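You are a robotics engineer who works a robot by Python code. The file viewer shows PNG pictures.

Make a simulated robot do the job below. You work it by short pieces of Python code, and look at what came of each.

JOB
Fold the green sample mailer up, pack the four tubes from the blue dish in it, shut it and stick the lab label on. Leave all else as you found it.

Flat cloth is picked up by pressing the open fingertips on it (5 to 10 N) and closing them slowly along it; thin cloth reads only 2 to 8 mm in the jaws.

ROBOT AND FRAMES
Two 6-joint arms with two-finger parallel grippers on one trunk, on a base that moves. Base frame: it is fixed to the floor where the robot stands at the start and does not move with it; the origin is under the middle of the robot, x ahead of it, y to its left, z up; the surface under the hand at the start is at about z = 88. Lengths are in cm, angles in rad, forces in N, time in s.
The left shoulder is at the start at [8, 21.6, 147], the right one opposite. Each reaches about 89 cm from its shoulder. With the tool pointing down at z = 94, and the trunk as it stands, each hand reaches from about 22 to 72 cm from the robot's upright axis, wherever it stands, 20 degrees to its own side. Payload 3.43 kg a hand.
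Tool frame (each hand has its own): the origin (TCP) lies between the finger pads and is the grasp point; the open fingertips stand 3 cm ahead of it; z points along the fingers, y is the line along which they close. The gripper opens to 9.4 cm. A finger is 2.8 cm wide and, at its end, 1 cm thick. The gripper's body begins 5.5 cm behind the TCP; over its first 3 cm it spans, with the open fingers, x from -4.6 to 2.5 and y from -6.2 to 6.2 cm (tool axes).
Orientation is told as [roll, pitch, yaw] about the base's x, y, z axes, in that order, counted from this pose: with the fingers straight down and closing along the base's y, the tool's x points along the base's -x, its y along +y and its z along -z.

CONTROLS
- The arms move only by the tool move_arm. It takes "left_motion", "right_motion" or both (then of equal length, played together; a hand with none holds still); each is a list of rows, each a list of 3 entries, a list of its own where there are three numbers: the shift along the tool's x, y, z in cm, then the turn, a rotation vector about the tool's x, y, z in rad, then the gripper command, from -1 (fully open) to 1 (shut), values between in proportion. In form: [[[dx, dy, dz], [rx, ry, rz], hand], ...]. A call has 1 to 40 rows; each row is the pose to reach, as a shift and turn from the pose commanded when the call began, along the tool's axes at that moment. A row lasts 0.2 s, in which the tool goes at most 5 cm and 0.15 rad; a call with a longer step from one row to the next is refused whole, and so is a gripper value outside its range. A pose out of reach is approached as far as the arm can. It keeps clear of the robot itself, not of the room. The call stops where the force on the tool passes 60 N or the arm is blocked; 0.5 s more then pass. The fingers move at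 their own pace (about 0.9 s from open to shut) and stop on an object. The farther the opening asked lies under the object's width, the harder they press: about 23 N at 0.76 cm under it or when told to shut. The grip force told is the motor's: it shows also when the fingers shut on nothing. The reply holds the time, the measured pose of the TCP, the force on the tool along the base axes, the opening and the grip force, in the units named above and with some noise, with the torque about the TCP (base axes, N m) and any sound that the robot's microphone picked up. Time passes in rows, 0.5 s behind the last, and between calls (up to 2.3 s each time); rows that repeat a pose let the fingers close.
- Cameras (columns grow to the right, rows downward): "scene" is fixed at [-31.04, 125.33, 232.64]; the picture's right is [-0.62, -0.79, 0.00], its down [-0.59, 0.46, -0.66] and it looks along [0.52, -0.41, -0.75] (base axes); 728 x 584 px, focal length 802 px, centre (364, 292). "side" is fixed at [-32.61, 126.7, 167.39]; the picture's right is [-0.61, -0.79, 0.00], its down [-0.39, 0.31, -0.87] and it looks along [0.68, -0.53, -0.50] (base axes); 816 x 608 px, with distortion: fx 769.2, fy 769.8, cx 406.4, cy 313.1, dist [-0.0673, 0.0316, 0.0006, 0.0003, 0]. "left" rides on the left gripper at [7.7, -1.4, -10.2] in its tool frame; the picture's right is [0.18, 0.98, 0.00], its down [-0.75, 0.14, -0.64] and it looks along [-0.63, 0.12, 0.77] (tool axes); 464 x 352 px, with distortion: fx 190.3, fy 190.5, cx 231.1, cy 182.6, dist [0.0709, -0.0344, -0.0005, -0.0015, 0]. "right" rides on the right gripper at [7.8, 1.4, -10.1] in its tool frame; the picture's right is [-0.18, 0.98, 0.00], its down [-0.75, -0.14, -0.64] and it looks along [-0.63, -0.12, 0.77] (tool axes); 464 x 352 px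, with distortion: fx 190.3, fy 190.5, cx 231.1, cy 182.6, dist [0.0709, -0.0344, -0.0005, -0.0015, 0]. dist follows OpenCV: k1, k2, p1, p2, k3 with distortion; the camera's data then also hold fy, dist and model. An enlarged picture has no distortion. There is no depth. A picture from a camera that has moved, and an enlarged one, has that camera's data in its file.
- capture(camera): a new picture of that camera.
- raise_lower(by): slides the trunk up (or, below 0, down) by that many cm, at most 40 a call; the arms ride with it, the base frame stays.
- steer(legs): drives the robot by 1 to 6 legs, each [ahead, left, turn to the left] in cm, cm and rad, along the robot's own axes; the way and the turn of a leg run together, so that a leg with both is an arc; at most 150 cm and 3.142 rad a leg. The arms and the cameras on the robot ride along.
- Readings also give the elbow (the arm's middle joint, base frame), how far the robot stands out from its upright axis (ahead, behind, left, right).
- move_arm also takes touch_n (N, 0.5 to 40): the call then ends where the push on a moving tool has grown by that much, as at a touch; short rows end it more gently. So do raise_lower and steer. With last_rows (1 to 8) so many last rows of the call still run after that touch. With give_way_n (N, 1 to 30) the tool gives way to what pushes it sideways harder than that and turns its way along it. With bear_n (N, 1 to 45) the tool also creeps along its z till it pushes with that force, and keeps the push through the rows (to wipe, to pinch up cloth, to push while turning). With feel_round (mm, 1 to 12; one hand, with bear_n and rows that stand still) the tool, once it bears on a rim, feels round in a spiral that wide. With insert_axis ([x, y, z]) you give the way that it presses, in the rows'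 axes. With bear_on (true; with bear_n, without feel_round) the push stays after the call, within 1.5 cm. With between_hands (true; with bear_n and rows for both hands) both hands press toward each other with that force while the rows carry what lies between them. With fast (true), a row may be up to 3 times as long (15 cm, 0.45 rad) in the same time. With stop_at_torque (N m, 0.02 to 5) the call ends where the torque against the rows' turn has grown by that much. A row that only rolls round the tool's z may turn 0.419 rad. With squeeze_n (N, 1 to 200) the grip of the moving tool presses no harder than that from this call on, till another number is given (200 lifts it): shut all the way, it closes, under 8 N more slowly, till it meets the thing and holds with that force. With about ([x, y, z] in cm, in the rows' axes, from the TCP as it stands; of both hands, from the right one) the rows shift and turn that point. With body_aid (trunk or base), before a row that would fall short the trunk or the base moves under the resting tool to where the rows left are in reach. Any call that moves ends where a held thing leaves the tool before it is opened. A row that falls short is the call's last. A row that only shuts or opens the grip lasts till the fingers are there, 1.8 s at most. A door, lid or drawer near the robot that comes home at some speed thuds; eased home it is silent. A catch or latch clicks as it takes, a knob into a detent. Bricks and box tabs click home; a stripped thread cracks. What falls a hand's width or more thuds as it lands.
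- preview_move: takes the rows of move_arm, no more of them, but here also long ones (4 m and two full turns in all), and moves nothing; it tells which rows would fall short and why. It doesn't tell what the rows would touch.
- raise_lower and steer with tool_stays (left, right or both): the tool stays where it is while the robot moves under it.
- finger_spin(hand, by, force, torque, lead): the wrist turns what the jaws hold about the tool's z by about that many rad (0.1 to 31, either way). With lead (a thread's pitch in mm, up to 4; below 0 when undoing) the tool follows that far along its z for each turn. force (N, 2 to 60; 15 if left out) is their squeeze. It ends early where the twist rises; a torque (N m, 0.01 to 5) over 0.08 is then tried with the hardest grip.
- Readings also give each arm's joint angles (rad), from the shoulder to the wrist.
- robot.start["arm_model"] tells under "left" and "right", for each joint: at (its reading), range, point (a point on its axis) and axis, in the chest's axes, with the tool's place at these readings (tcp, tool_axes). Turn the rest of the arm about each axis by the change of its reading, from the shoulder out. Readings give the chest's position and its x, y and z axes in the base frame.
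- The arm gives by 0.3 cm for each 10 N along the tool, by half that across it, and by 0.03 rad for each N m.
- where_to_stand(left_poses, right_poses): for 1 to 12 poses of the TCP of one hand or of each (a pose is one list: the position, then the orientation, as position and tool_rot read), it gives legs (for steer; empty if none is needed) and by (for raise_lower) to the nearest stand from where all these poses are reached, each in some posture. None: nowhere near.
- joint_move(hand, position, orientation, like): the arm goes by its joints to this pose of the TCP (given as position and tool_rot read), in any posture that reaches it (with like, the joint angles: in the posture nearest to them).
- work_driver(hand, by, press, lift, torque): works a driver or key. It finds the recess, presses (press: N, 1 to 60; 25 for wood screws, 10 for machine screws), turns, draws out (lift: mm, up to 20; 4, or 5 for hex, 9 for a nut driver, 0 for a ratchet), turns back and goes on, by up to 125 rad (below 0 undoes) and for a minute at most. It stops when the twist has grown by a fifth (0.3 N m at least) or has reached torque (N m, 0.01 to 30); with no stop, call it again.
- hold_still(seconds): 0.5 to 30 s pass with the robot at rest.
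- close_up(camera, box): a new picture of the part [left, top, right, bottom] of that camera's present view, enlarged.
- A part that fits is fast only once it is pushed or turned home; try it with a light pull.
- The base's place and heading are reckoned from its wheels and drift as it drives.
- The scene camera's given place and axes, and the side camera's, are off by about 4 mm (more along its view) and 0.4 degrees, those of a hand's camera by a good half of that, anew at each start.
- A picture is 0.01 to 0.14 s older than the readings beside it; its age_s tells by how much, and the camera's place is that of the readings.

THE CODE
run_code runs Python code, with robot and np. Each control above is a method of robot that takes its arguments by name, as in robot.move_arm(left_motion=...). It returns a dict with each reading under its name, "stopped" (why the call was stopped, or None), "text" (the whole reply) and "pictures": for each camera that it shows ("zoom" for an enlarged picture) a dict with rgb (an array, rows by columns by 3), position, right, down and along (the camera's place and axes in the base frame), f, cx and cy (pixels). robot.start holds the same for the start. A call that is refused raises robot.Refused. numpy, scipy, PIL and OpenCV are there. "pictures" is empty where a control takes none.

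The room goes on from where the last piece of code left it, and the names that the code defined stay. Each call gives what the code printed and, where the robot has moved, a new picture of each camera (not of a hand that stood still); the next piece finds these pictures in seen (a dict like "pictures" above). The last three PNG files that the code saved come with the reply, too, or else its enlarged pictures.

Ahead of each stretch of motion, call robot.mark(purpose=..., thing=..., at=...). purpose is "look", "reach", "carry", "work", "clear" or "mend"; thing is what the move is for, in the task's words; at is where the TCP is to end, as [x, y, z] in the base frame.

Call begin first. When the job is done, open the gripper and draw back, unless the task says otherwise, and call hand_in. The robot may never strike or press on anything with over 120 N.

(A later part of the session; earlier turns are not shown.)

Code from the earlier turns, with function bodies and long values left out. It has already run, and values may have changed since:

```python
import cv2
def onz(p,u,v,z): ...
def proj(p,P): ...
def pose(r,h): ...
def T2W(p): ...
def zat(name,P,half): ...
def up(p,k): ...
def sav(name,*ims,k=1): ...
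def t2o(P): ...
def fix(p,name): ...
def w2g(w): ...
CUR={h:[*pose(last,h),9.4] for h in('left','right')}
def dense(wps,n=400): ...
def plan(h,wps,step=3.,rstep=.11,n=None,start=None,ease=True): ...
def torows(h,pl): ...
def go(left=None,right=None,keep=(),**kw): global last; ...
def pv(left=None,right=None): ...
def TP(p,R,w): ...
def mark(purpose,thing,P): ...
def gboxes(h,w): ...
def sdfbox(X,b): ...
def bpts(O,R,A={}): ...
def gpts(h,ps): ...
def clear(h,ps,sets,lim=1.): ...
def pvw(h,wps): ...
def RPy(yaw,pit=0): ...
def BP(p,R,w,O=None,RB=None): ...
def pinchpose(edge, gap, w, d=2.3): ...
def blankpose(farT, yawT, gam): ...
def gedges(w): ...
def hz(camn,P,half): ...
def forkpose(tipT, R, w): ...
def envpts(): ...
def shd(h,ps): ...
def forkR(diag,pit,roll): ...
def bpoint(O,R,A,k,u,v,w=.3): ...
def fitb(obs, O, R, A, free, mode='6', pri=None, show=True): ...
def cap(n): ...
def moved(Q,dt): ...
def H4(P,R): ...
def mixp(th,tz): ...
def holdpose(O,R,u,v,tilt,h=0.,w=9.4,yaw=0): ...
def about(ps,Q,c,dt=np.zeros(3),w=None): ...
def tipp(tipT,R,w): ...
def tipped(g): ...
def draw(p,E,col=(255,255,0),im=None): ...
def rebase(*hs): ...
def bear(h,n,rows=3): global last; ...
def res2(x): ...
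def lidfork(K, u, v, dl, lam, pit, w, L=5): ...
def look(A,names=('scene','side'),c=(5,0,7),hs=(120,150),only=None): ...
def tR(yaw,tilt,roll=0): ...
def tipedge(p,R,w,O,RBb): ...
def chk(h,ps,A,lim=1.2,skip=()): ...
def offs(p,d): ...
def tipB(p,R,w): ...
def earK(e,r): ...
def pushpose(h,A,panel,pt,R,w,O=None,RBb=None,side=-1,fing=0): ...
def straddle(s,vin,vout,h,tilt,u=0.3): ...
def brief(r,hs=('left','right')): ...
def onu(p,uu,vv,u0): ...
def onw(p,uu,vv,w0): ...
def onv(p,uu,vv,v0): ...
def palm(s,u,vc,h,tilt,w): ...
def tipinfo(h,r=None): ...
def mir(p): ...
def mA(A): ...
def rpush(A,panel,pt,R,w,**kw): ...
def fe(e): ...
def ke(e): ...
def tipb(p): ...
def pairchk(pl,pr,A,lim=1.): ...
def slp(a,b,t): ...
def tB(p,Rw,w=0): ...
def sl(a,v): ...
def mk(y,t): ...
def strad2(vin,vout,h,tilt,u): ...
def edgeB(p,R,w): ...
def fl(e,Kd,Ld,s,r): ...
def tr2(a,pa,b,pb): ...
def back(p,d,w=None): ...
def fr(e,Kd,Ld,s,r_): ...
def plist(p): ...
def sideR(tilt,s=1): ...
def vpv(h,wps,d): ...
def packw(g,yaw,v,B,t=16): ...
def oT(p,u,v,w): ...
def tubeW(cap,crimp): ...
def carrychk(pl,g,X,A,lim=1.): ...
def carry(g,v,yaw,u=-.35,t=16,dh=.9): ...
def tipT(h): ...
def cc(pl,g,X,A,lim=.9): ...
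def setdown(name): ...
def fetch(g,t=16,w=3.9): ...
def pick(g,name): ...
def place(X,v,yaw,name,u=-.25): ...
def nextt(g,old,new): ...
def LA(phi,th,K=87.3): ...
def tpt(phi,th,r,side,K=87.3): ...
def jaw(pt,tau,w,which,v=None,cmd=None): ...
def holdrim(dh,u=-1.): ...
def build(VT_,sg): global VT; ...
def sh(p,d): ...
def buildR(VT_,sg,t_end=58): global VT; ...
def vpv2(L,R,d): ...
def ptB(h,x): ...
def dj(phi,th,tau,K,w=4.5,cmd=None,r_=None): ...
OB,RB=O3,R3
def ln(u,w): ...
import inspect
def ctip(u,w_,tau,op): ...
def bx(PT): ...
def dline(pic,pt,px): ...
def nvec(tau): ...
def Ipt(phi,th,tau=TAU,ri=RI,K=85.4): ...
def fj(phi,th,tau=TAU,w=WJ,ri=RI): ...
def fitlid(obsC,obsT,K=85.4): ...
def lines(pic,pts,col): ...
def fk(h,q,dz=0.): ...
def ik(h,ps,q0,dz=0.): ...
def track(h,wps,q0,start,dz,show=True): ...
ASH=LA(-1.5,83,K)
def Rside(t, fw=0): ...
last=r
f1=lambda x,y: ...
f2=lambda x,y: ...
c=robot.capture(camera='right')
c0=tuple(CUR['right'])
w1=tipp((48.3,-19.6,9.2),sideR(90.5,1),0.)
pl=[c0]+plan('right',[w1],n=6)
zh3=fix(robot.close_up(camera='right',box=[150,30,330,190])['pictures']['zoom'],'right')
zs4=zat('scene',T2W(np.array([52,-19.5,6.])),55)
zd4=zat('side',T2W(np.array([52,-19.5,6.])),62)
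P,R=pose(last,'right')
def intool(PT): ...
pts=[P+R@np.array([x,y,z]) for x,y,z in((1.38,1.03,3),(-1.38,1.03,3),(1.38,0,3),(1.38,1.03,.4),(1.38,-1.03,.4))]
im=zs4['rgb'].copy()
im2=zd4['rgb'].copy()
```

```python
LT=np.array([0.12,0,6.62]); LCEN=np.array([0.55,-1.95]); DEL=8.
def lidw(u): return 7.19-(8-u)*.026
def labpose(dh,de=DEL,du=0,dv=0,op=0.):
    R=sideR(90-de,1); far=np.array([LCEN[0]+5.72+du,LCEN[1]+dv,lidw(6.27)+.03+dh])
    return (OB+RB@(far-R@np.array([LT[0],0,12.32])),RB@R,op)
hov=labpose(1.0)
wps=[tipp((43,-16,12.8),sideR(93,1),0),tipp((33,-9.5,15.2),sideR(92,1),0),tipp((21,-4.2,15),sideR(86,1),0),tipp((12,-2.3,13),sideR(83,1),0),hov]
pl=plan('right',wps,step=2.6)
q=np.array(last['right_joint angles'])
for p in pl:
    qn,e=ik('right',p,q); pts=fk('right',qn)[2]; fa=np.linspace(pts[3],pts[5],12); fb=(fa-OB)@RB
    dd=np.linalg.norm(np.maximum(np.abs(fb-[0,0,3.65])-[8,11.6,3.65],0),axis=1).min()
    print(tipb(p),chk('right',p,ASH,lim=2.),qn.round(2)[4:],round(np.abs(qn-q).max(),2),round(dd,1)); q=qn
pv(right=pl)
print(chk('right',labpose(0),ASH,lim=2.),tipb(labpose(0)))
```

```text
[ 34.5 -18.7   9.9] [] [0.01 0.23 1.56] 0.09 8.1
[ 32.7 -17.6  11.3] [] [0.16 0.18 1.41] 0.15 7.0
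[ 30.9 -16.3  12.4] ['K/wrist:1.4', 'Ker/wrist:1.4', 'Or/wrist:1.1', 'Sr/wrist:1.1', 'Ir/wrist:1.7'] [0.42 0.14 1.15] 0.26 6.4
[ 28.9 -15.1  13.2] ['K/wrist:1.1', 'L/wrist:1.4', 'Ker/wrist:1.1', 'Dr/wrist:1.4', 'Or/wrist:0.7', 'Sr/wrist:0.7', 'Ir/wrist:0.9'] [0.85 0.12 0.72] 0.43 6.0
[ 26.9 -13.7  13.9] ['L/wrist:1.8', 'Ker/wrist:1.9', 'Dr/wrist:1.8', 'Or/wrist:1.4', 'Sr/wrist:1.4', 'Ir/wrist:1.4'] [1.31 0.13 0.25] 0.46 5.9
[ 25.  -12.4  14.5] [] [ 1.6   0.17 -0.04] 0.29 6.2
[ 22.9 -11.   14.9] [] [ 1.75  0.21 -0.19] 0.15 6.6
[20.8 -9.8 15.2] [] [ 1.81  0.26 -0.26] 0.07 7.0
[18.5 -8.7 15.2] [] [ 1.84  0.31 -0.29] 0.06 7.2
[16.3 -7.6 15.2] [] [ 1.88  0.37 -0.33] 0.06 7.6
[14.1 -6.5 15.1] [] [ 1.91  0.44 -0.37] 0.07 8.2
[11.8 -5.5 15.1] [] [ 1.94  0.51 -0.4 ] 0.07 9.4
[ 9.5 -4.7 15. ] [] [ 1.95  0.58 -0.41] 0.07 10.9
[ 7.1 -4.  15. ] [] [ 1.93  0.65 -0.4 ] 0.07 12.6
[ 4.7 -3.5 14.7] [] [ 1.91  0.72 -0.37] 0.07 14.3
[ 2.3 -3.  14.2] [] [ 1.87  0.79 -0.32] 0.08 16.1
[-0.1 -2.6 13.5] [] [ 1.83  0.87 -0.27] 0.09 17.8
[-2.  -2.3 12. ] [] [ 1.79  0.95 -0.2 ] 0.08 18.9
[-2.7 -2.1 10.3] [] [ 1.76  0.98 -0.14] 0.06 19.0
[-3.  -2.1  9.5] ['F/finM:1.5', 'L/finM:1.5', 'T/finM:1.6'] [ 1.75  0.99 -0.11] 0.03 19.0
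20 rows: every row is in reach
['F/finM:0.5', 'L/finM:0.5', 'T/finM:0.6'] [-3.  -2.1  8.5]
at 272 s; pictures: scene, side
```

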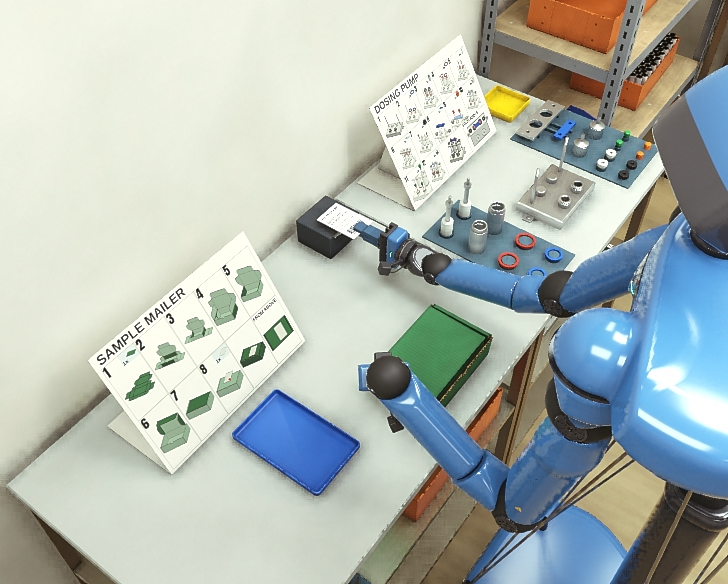

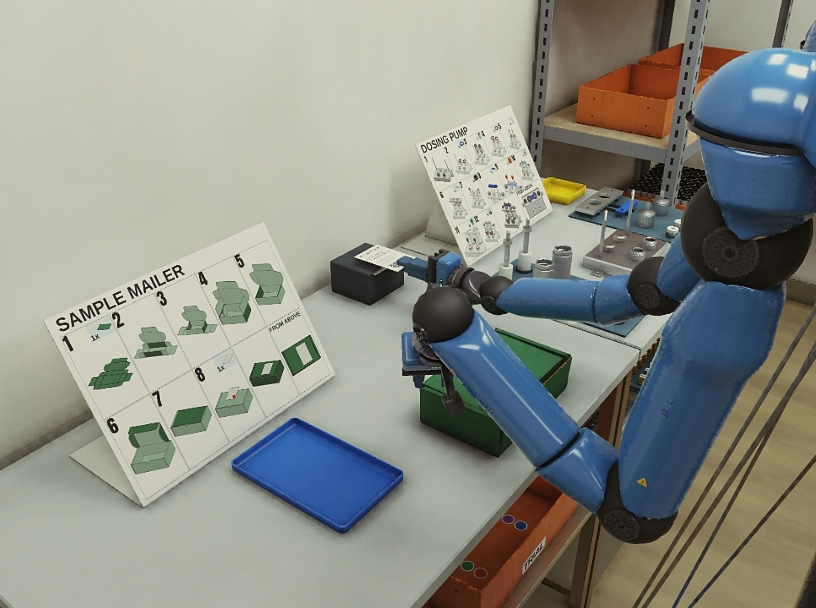

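```python
wps=[tipp((45,-17.8,15.2),sideR(96,1),0),tipp((37,-12.5,17.6),sideR(96,1),0),tipp((23,-5,15.8),sideR(88,1),0),tipp((12,-2.3,13.2),sideR(83,1),0),hov]
pl=plan('right',wps,step=2.5)
q=np.array(last['right_joint angles'])
for p in pl:
    qn,e=ik('right',p,q); pts=fk('right',qn)[2]; fa=np.linspace(pts[3],pts[5],12); fb=(fa-OB)@RB
    dd=np.linalg.norm(np.maximum(np.abs(fb-[0,0,3.65])-[8,11.6,3.65],0),axis=1).min()
    print(tipb(p),chk('right',p,ASH,lim=2.),qn.round(2)[4:],round(np.abs(qn-q).max(),2),round(dd,1)); q=qn
print(robot.preview_move(right_motion=torows('right',pl))['text'])
```

```text
[ 34.9 -19.1  10.4] [] [-0.02  0.24  1.59] 0.07 8.5
[ 34.  -18.7  12.6] [] [0.02 0.21 1.55] 0.12 8.6
[ 32.7 -18.   14.6] [] [0.11 0.17 1.46] 0.12 8.4
[ 31.  -16.9  15.8] [] [0.37 0.12 1.2 ] 0.25 8.2
[ 29.1 -15.7  16.6] [] [0.86 0.1  0.7 ] 0.5 8.1
[ 27.2 -14.4  17.2] [] [1.32 0.11 0.24] 0.46 8.0
[ 25.3 -13.1  17.5] [] [ 1.56  0.14 -0.  ] 0.24 8.0
[ 23.2 -11.9  17.6] [] [ 1.64  0.18 -0.09] 0.09 7.9
[ 21.2 -10.7  17.5] [] [ 1.72  0.23 -0.18] 0.08 7.9
[19.2 -9.4 17.3] [] [ 1.8   0.28 -0.26] 0.08 8.1
[17.2 -8.3 17. ] [] [ 1.86  0.34 -0.33] 0.07 8.4
[15.2 -7.1 16.7] [] [ 1.91  0.4  -0.37] 0.06 8.8
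[13.  -6.1 16.3] [] [ 1.93  0.47 -0.4 ] 0.07 9.4
[10.8 -5.3 15.9] [] [ 1.94  0.54 -0.4 ] 0.06 10.4
[ 8.6 -4.7 15.6] [] [ 1.92  0.6  -0.39] 0.06 11.7
[ 6.3 -4.1 15.3] [] [ 1.91  0.66 -0.37] 0.06 13.2
[ 4.  -3.5 14.9] [] [ 1.89  0.73 -0.35] 0.07 14.9
[ 1.7 -3.  14.4] [] [ 1.86  0.81 -0.31] 0.08 16.6
[-0.5 -2.6 13.6] [] [ 1.83  0.89 -0.27] 0.09 18.2
[-2.1 -2.2 11.9] [] [ 1.79  0.95 -0.2 ] 0.07 19.0
[-2.7 -2.1 10.2] [] [ 1.76  0.98 -0.14] 0.06 19.0
[-3.  -2.1  9.5] ['F/finM:1.5', 'L/finM:1.5', 'T/finM:1.6'] [ 1.75  0.99 -0.11] 0.03 19.0
every row is in reach
at 272 s; pictures: scene, side
```

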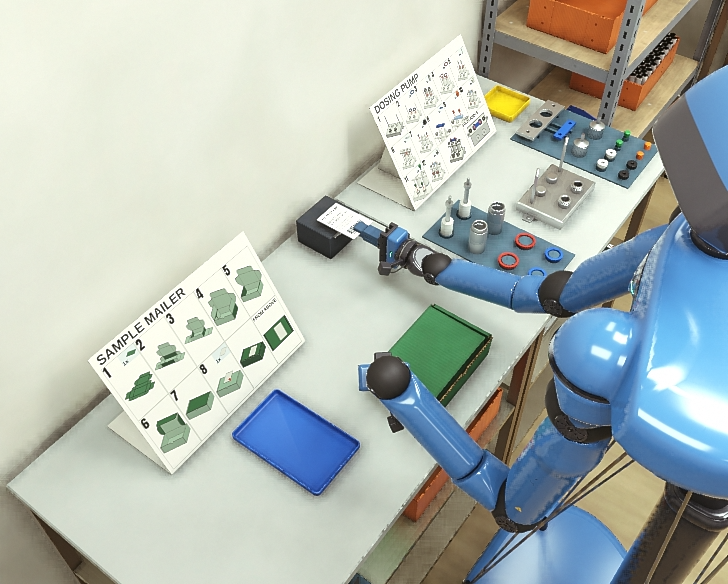

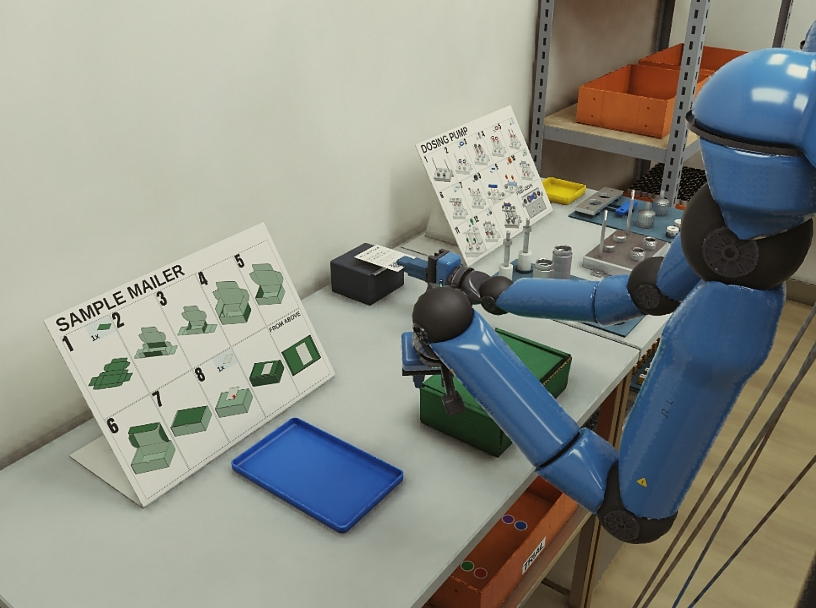

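```python
hov=labpose(1.3); wps[-1]=hov
fine=plan('right',wps,step=.25,rstep=.02,ease=False)
q=np.array(last['right_joint angles']); prev=CUR['right'][0]; cst=[]
for p in fine:
    qn,e=ik('right',p,q); cst.append(max(np.linalg.norm(p[0]-prev)/2.7,np.abs(qn-q).max()/.27)); q=qn; prev=p[0]
s=np.cumsum(cst); N=int(np.ceil(s[-1]+1.5)); v=np.ones(N); v[0]=.5; v[-1]=.35; v[-2]=.75
pl=[fine[min(np.searchsorted(s,t-1e-9),len(s)-1)] for t in np.cumsum(v)/v.sum()*s[-1]]
print(len(pl))
mark('carry','lab label',hov[0])
r=go(right=pl)
def labcorners(ps): return [ps[0]+ps[1]@np.array([x,0,z]) for x,z in((3.92,.95),(3.92,12.32),(-3.68,12.32),(-3.68,.95))]
def target(): return [OB+RB@np.array([LCEN[0]+a,LCEN[1]+b,lidw(LCEN[0]+a)]) for a,b in((-5.72,3.8),(5.72,3.8),(5.72,-3.8),(-5.72,-3.8))]
def poly(pic,P,col):
    img=pic['rgb'].copy()
    for a,b in zip(P,P[1:]+P[:1]):
        pts=np.array([proj(pic,x) for x in np.linspace(a,b,12)]); cv2.polylines(img,[np.round(pts*16).astype(np.int32)],False,col,1,cv2.LINE_AA,4)
    q=dict(pic); q['rgb']=img; return q
def lview():
    out={}
    for n,hf,f in(('scene',70,'b.png'),('side',90,'c.png')):
        out[n]=zat(n,OB+RB@np.array([0,-2,7.]),hf); sav(f,poly(poly(out[n],target(),(255,0,0)),labcorners(pose(last,'right')),(0,0,255)))
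    out['right']=fix(robot.close_up(camera='right',box=[130,20,330,190])['pictures']['zoom'],'right'); sav('a.png',up(poly(out['right'],target(),(255,0,0)),2))
    print([(RB.T@(c-OB)).round(2) for c in labcorners(pose(last,'right'))]); return out
o=lview()
```

```text
22
right err 0.13 0.008
stopped: None
left T [15.34 16.31 14.88] z [ 0.38 -0.45 -0.81] F [-0.2  0.4 -0.2] M [ 0.02 -0.04 -0.01] w 2.94 g 0.1 q [0.058, 0.035, 0.0, 2.197, 0.501, -1.791, -0.703]
right T [ 7.22 -1.89 10.06] z [ 0.99 -0.01 -0.13] F [-0.8 -0.4 -0.6] M [-0.02  0.01 -0.01] w 0.06 g 0.1 q [-0.977, -0.396, 0.0, 1.977, 1.735, 0.984, -0.103]
[array([-4.99,  1.86,  9.93]), array([6.28, 1.87, 8.43]), array([ 6.29, -5.73,  8.45]), array([-4.98, -5.74,  9.94])]
at 277 s; pictures: scene, right, side, b.png, c.png, a.png
```

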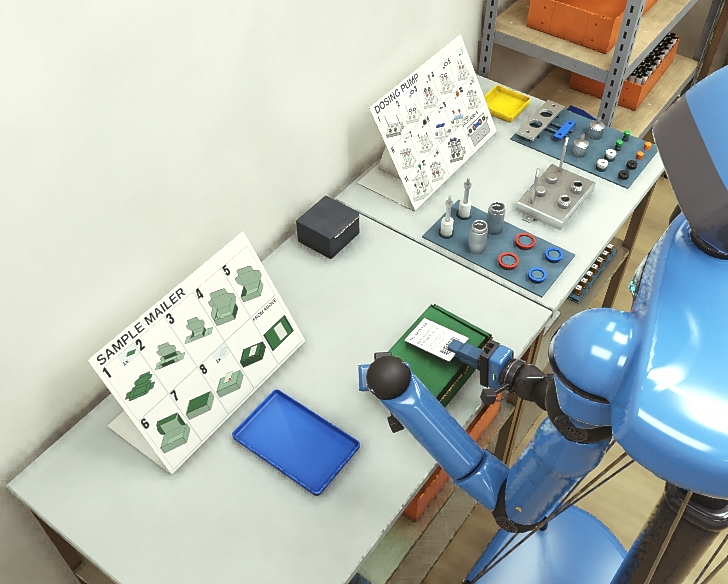

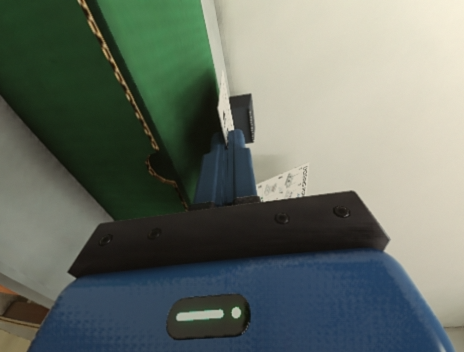

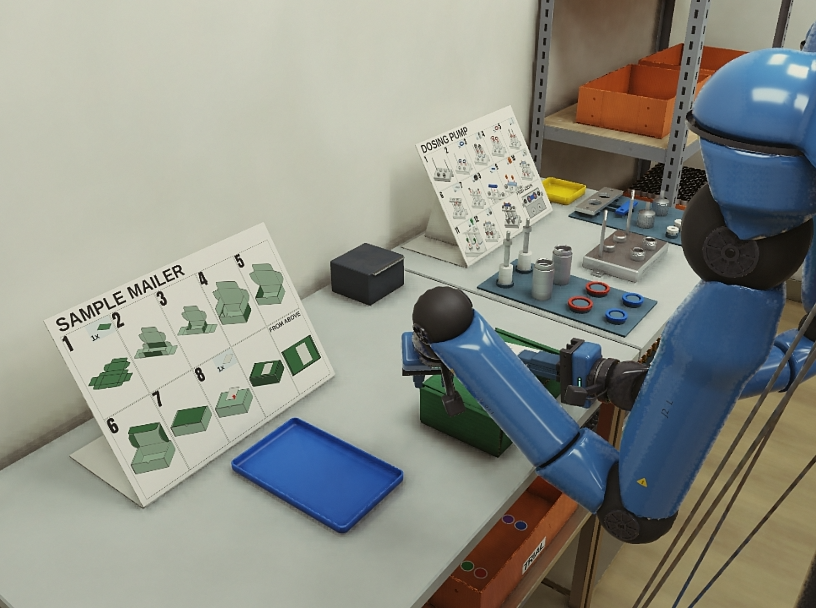

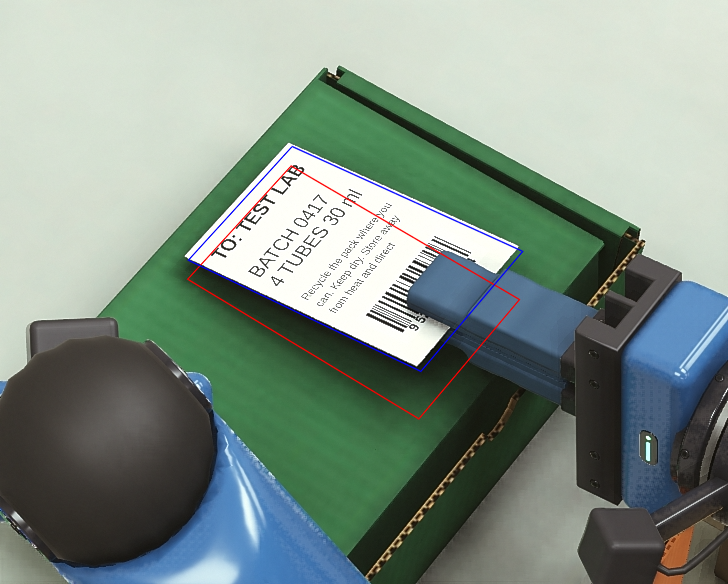

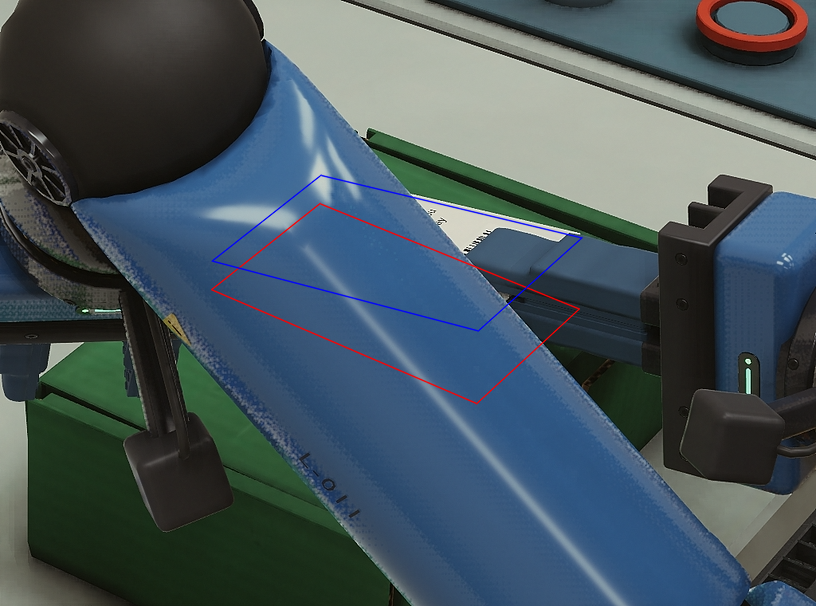

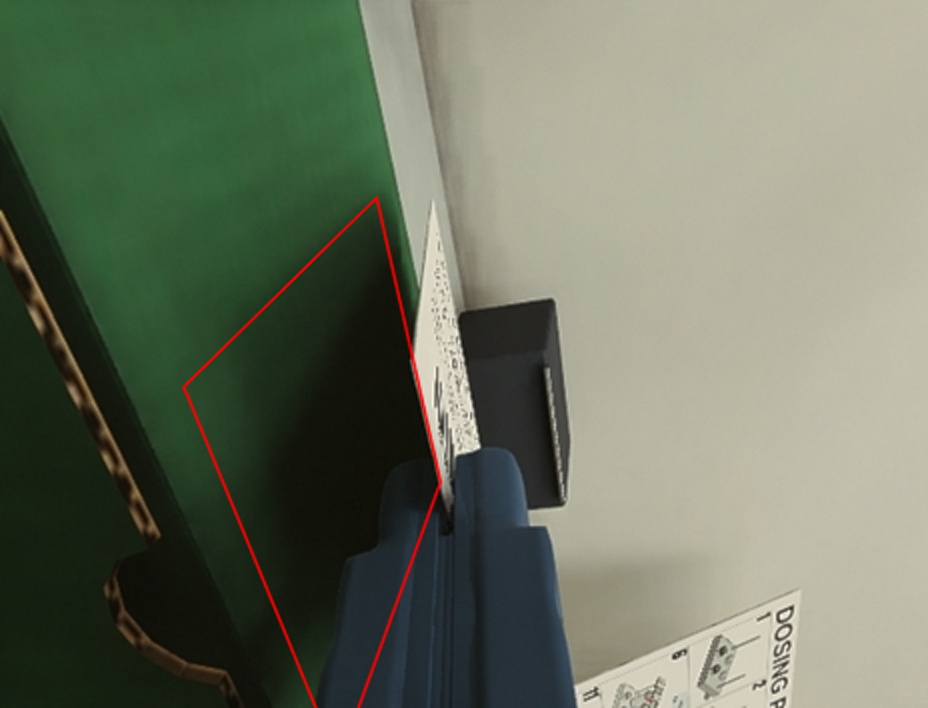

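```python
Rl=tR(-60,25,0)
lay=labpose(0.,du=-.1)
Lh=edgeB((4.9,-1.95,9.0),Rl,0.)
Lm=edgeB((4.6,4,11.6),tR(-57,29,0),0.)
plL=plan('left',[Lm,Lh],step=2.6); plR=plan('right',[lay],n=5)
save=CUR['right']; CUR['right']=list(lay)
for p in plL: print(tipb(p),round(p[2],1),chk('left',p,ASH,lim=2.5))
CUR['right']=save
t=robot.preview_move(left_motion=torows('left',plL),right_motion=torows('right',plR+[plR[-1]]*(len(plL)-5)))['text']; print(t)
if t.startswith('every'):
    mark('carry','lab label',lay[0])
    r=go(left=plL,right=plR); o=lview(); print(ptB('left',[1.35,0,3]),ptB('left',[1.35,1,3]),ptB('left',[1.35,-1,3]))
```

```text
[ 3.4 13.6 12.4] 2.7 []
[ 4.  11.2 12.4] 2.1 []
[ 4.4  8.8 12.3] 1.5 []
[ 4.8  6.4 12.3] 0.9 []
[ 5.1  3.9 12.3] 0.2 []
[ 5.4  1.5 12. ] 0.0 []
[ 5.5 -0.7 11. ] 0.0 []
[ 5.5 -2.3 10. ] 0.0 ['L/tipP:2.3']
[ 5.5 -3.   9.6] 0.0 ['L/tipP:1.9']
every row is in reach
left err 0.28 0.006
right err 0.2 0.008
stopped: None
left T [18.03 -1.64 12.13] z [ 0.21 -0.37 -0.91] F [ 0.6 -0.1  0.3] M [ 0.01  0.03 -0.01] w 0.0 g 17.9 q [-0.431, 0.278, 0.0, 1.852, 0.246, -1.756, -0.525]
right T [ 7.22 -1.95  8.73] z [ 0.99 -0.01 -0.13] F [0.4 0.5 0.6] M [-0.    0.03  0.01] w 0.06 g 0.0 q [-0.977, -0.396, 0.0, 1.936, 1.709, 0.977, -0.054]
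[array([-4.99,  1.8 ,  8.6 ]), array([6.29, 1.81, 7.1 ]), array([ 6.29, -5.79,  7.12]), array([-4.98, -5.8 ,  8.61])]
[ 4.92 -1.72  8.84] [ 5.79 -1.21  8.85] [ 4.06 -2.22  8.83]
at 279 s; pictures: scene, right, left, side, b.png, c.png, a.png
```

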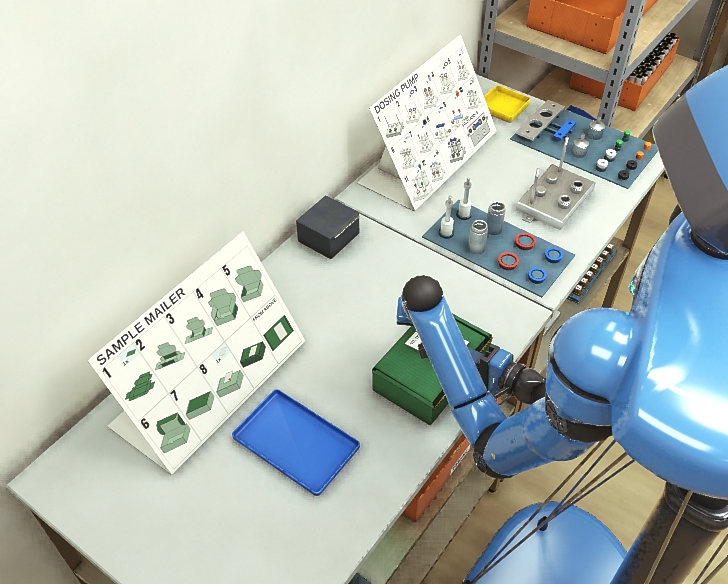

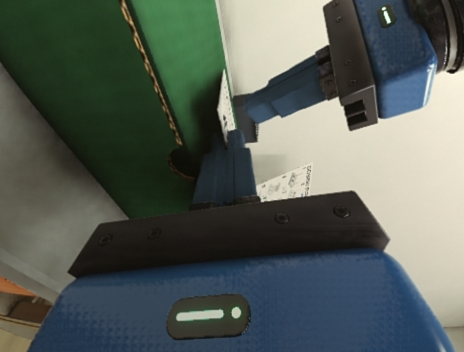

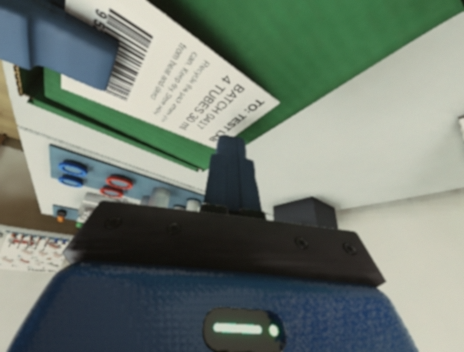

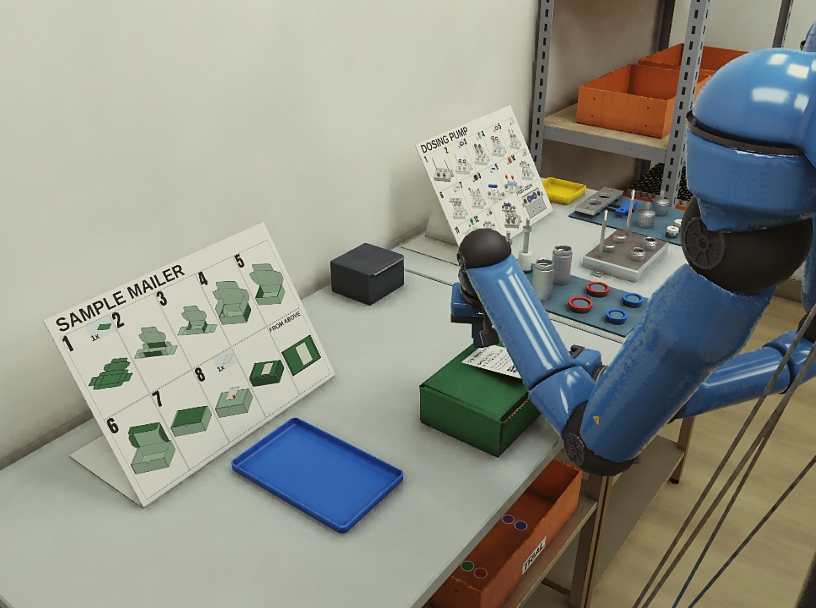

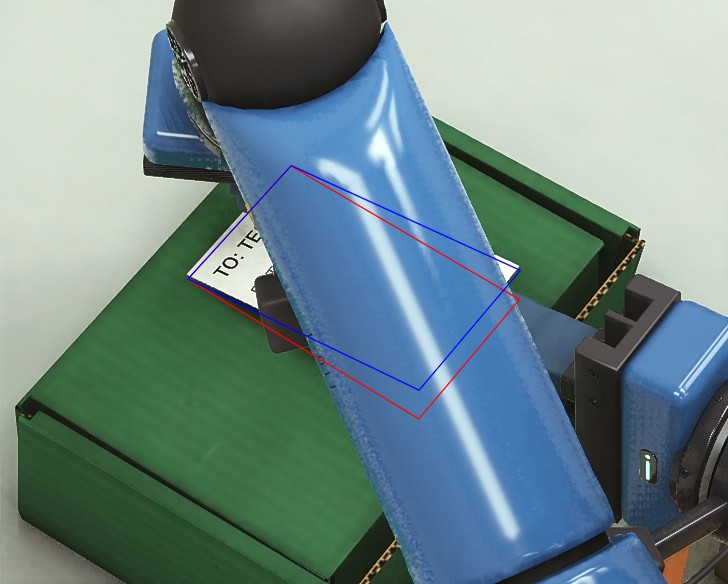

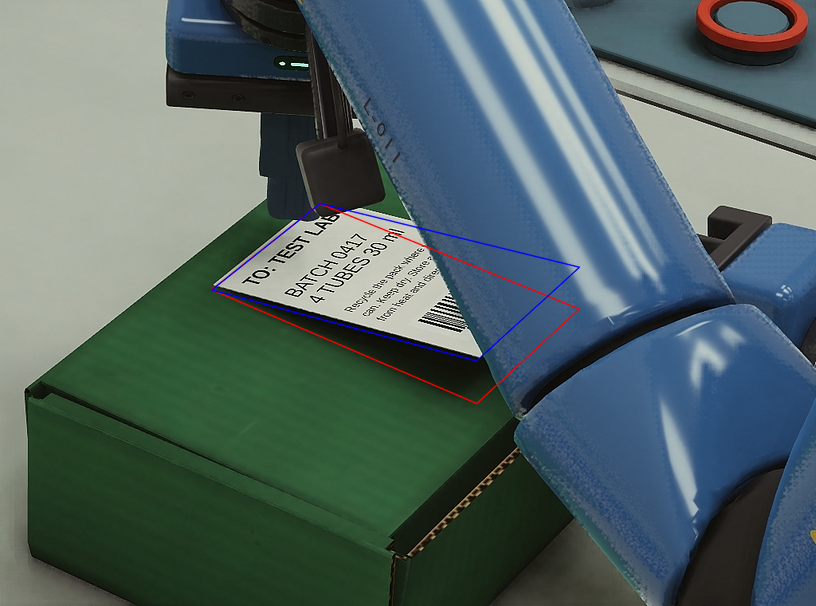

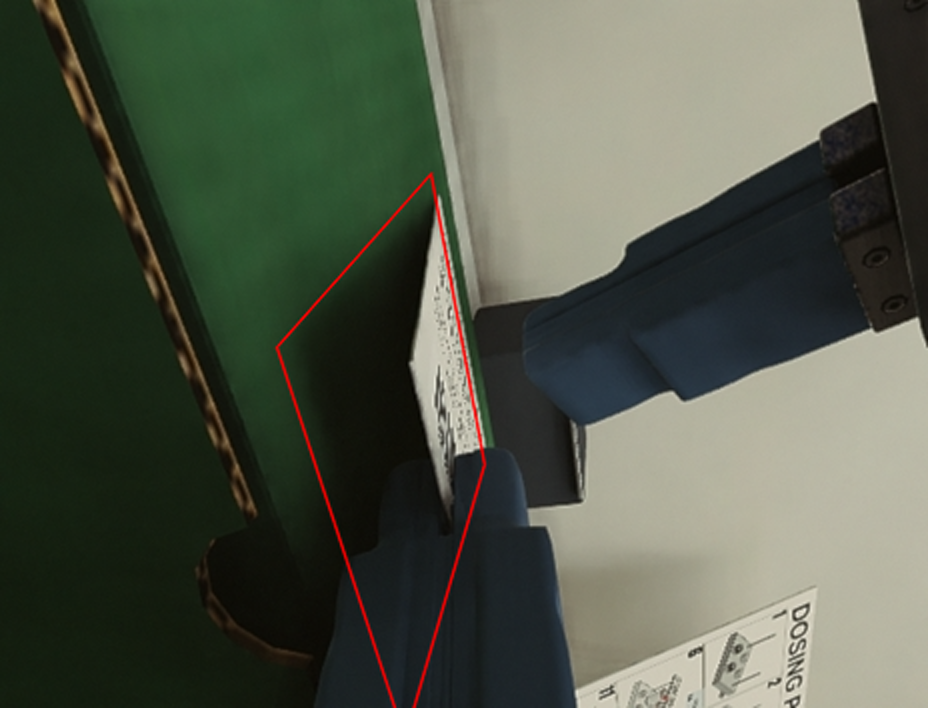

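```python
rebase('left')
a1=edgeB((5.05,-1.95,7.8),Rl,0.); a2=edgeB((5.05,-1.95,6.9),Rl,0.)
pl=plan('left',[a1],n=3,ease=False)+plan('left',[a2],n=9,start=a1,ease=False)
mark('work','lab label',edgeB((5.05,-1.95,7.25),Rl,0.)[0])
r=go(left=pl,touch_n=2.)
o=lview(); print(ptB('left',[1.35,0,3]))
```

```text
left err 0.62 0.009
stopped: stopped in row 11 (left hand): the force on the tool changed by as much as was asked; the commanded pose now lies on the row's line, as far along as the tool got
left T [18.08 -2.15 10.73] z [ 0.2  -0.36 -0.91] F [-0.8  0.3  1.3] M [0.02 0.04 0.02] w 0.0 g 18.5 q [-0.436, 0.276, 0.0, 1.806, 0.248, -1.719, -0.527]
right T [ 7.21 -1.95  8.72] z [ 0.99 -0.01 -0.13] F [ 0.8 -0.4 -0.3] M [ 0.03  0.   -0.03] w 0.06 g 0.1 q [-0.977, -0.396, 0.0, 1.936, 1.709, 0.977, -0.054]
  > stopped in row 11 (left hand): the force on the tool changed by as much as was asked; the commanded pose now lies on the row's line, as far along as the tool got
[array([-4.99,  1.8 ,  8.59]), array([6.28, 1.81, 7.09]), array([ 6.28, -5.79,  7.11]), array([-4.99, -5.8 ,  8.6 ])]
[ 4.93 -2.22  7.44]
at 282 s; pictures: scene, left, side, b.png, c.png, a.png
```

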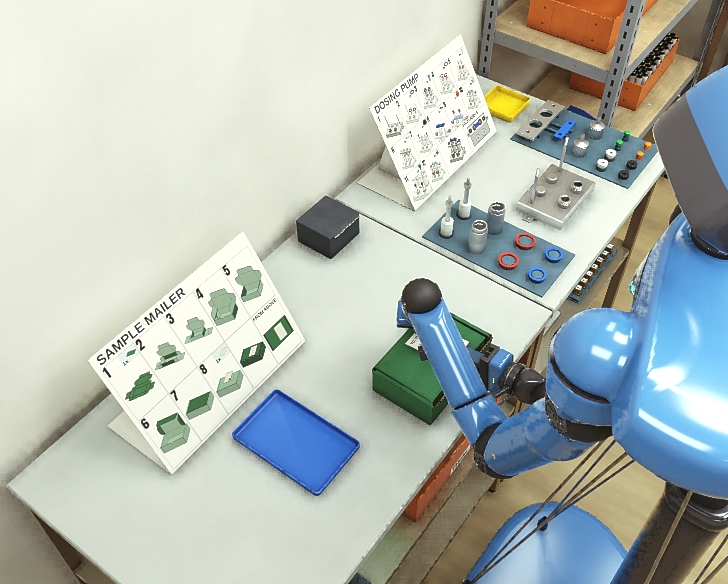

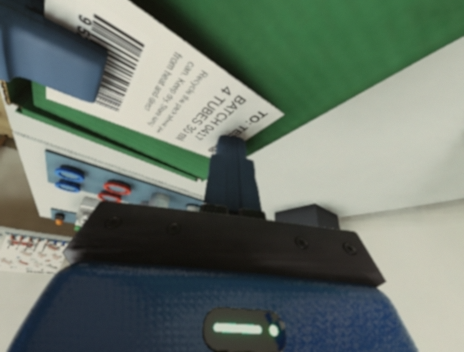

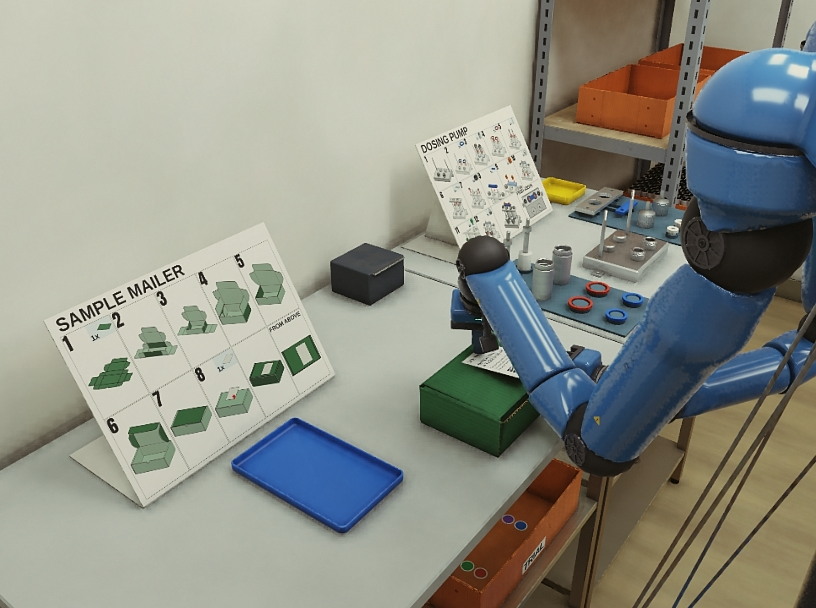

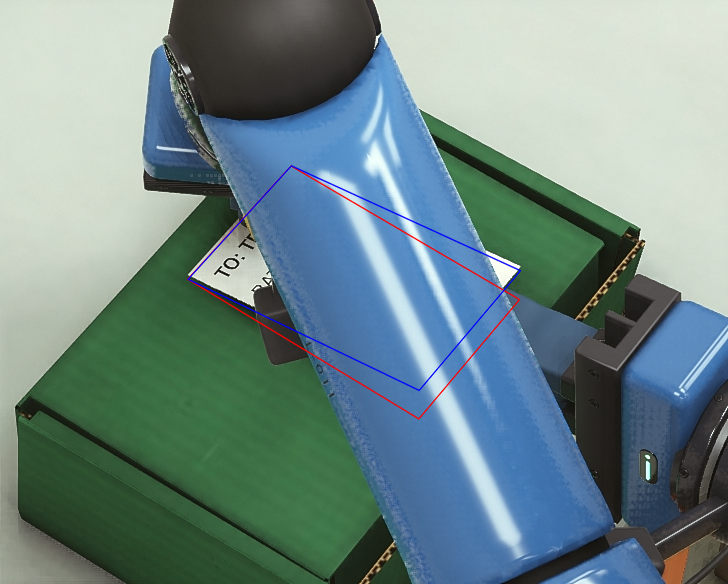

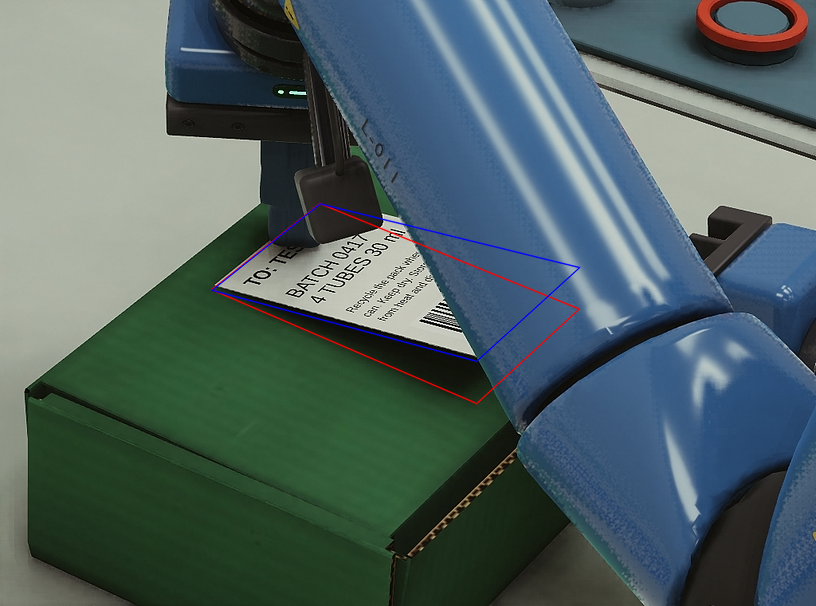

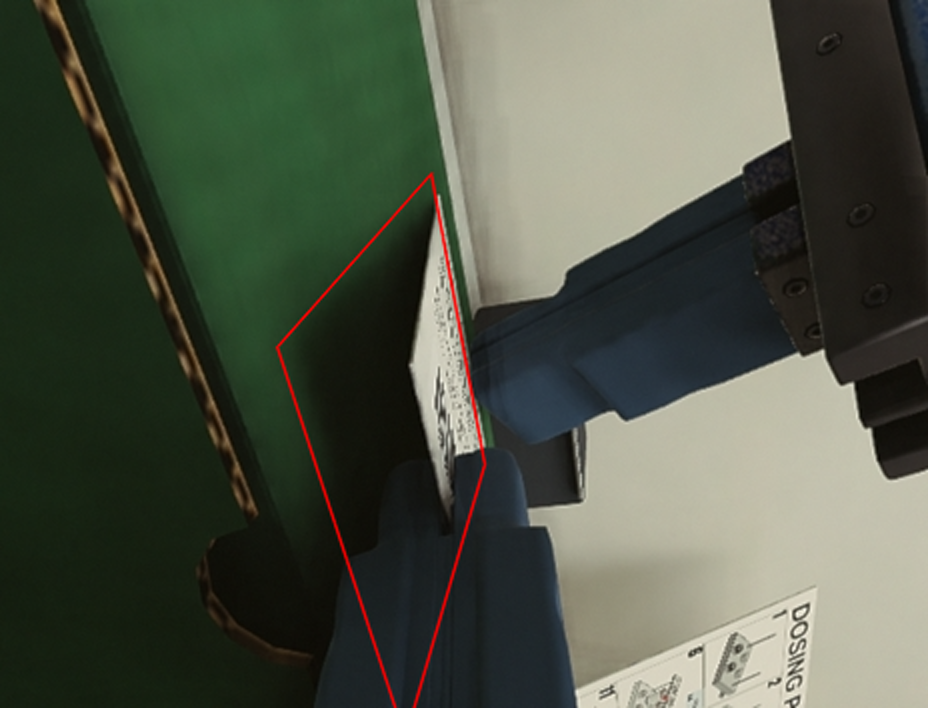

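```python
rebase('right')
mark('work','lab label',CUR['left'][0])
r=bear('left',3,rows=2)
c0=tuple(CUR['right'])
o1=(c0[0],c0[1],0.55)
b1=sh(back(c0,2.6,0.6),np.array([0,0,.1])); b2=sh(back(c0,7.5,1.5),np.array([0,0,1.2]))
pl=[o1]+plan('right',[b1,b2],start=o1,step=1.1)
print(robot.preview_move(right_motion=torows('right',pl))['text'])
mark('clear','lab label',b2[0])
r=go(right=pl,keep=('left',))
o=lview(); print(ptB('left',[1.35,0,3]))
```

```text
stopped: None
left T [18.08 -2.15 10.72] z [ 0.2  -0.37 -0.91] F [ 0.4 -0.   3.2] M [-0.01  0.02  0.03] w 0.0 g 18.1 q [-0.436, 0.274, 0.0, 1.806, 0.248, -1.717, -0.527]
right T [ 7.2  -1.95  8.73] z [ 0.99 -0.01 -0.13] F [ 0.3 -0.6 -0.3] M [ 0.01 -0.   -0.01] w 0.06 g 0.4 q [-0.977, -0.396, 0.0, 1.936, 1.709, 0.977, -0.054]
  > left_mean force: [-0.72, -0.02, 1.25]
  > left_still pressing with: 3
  > right_mean force: [0.35, -0.25, 0.16]
right hand would fall short: row 5, 6, 7, 8, 9, 10 (row 5: the arm would meet the robot's body; short by 1.0 cm and 0.0 rad; no clear posture reaches the last pose from here; it does with the base 0.0 cm ahead and 10.0 to the left; it does with the tool turned by [-0.052, 0.367, 0.367] rad about the base axes; with body_aid the robot looks for a place from which the rows are in reach)
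right err 5.04 0.0
stopped: None
left T [18.17 -2.16 10.51] z [ 0.2  -0.37 -0.91] F [ 0.3 -0.8  1.2] M [-0.02 -0.04 -0.02] w 0.0 g 18.0 q [-0.436, 0.272, 0.0, 1.803, 0.246, -1.712, -0.529]
right T [ 4.5  -2.03  9.15] z [ 0.99 -0.01 -0.13] F [0.8 0.8 0. ] M [-0.02 -0.03 -0.03] w 0.75 g 0.0 q [-1.087, -0.438, 0.0, 1.979, 1.703, 1.086, -0.038]
  > left_still pressing with: 3
  > right hand out of reach, approached as far as the arm can: row 5 (row 5: the arm would meet the robot's body; short by 0.9 cm and 0.0 rad)
[array([-7.7 ,  1.7 ,  9.02]), array([3.57, 1.7 , 7.52]), array([ 3.57, -5.9 ,  7.54]), array([-7.7 , -5.9 ,  9.03])]
[ 5.03 -2.24  7.22]
at 285 s; pictures: scene, right, side, b.png, c.png, a.png
```

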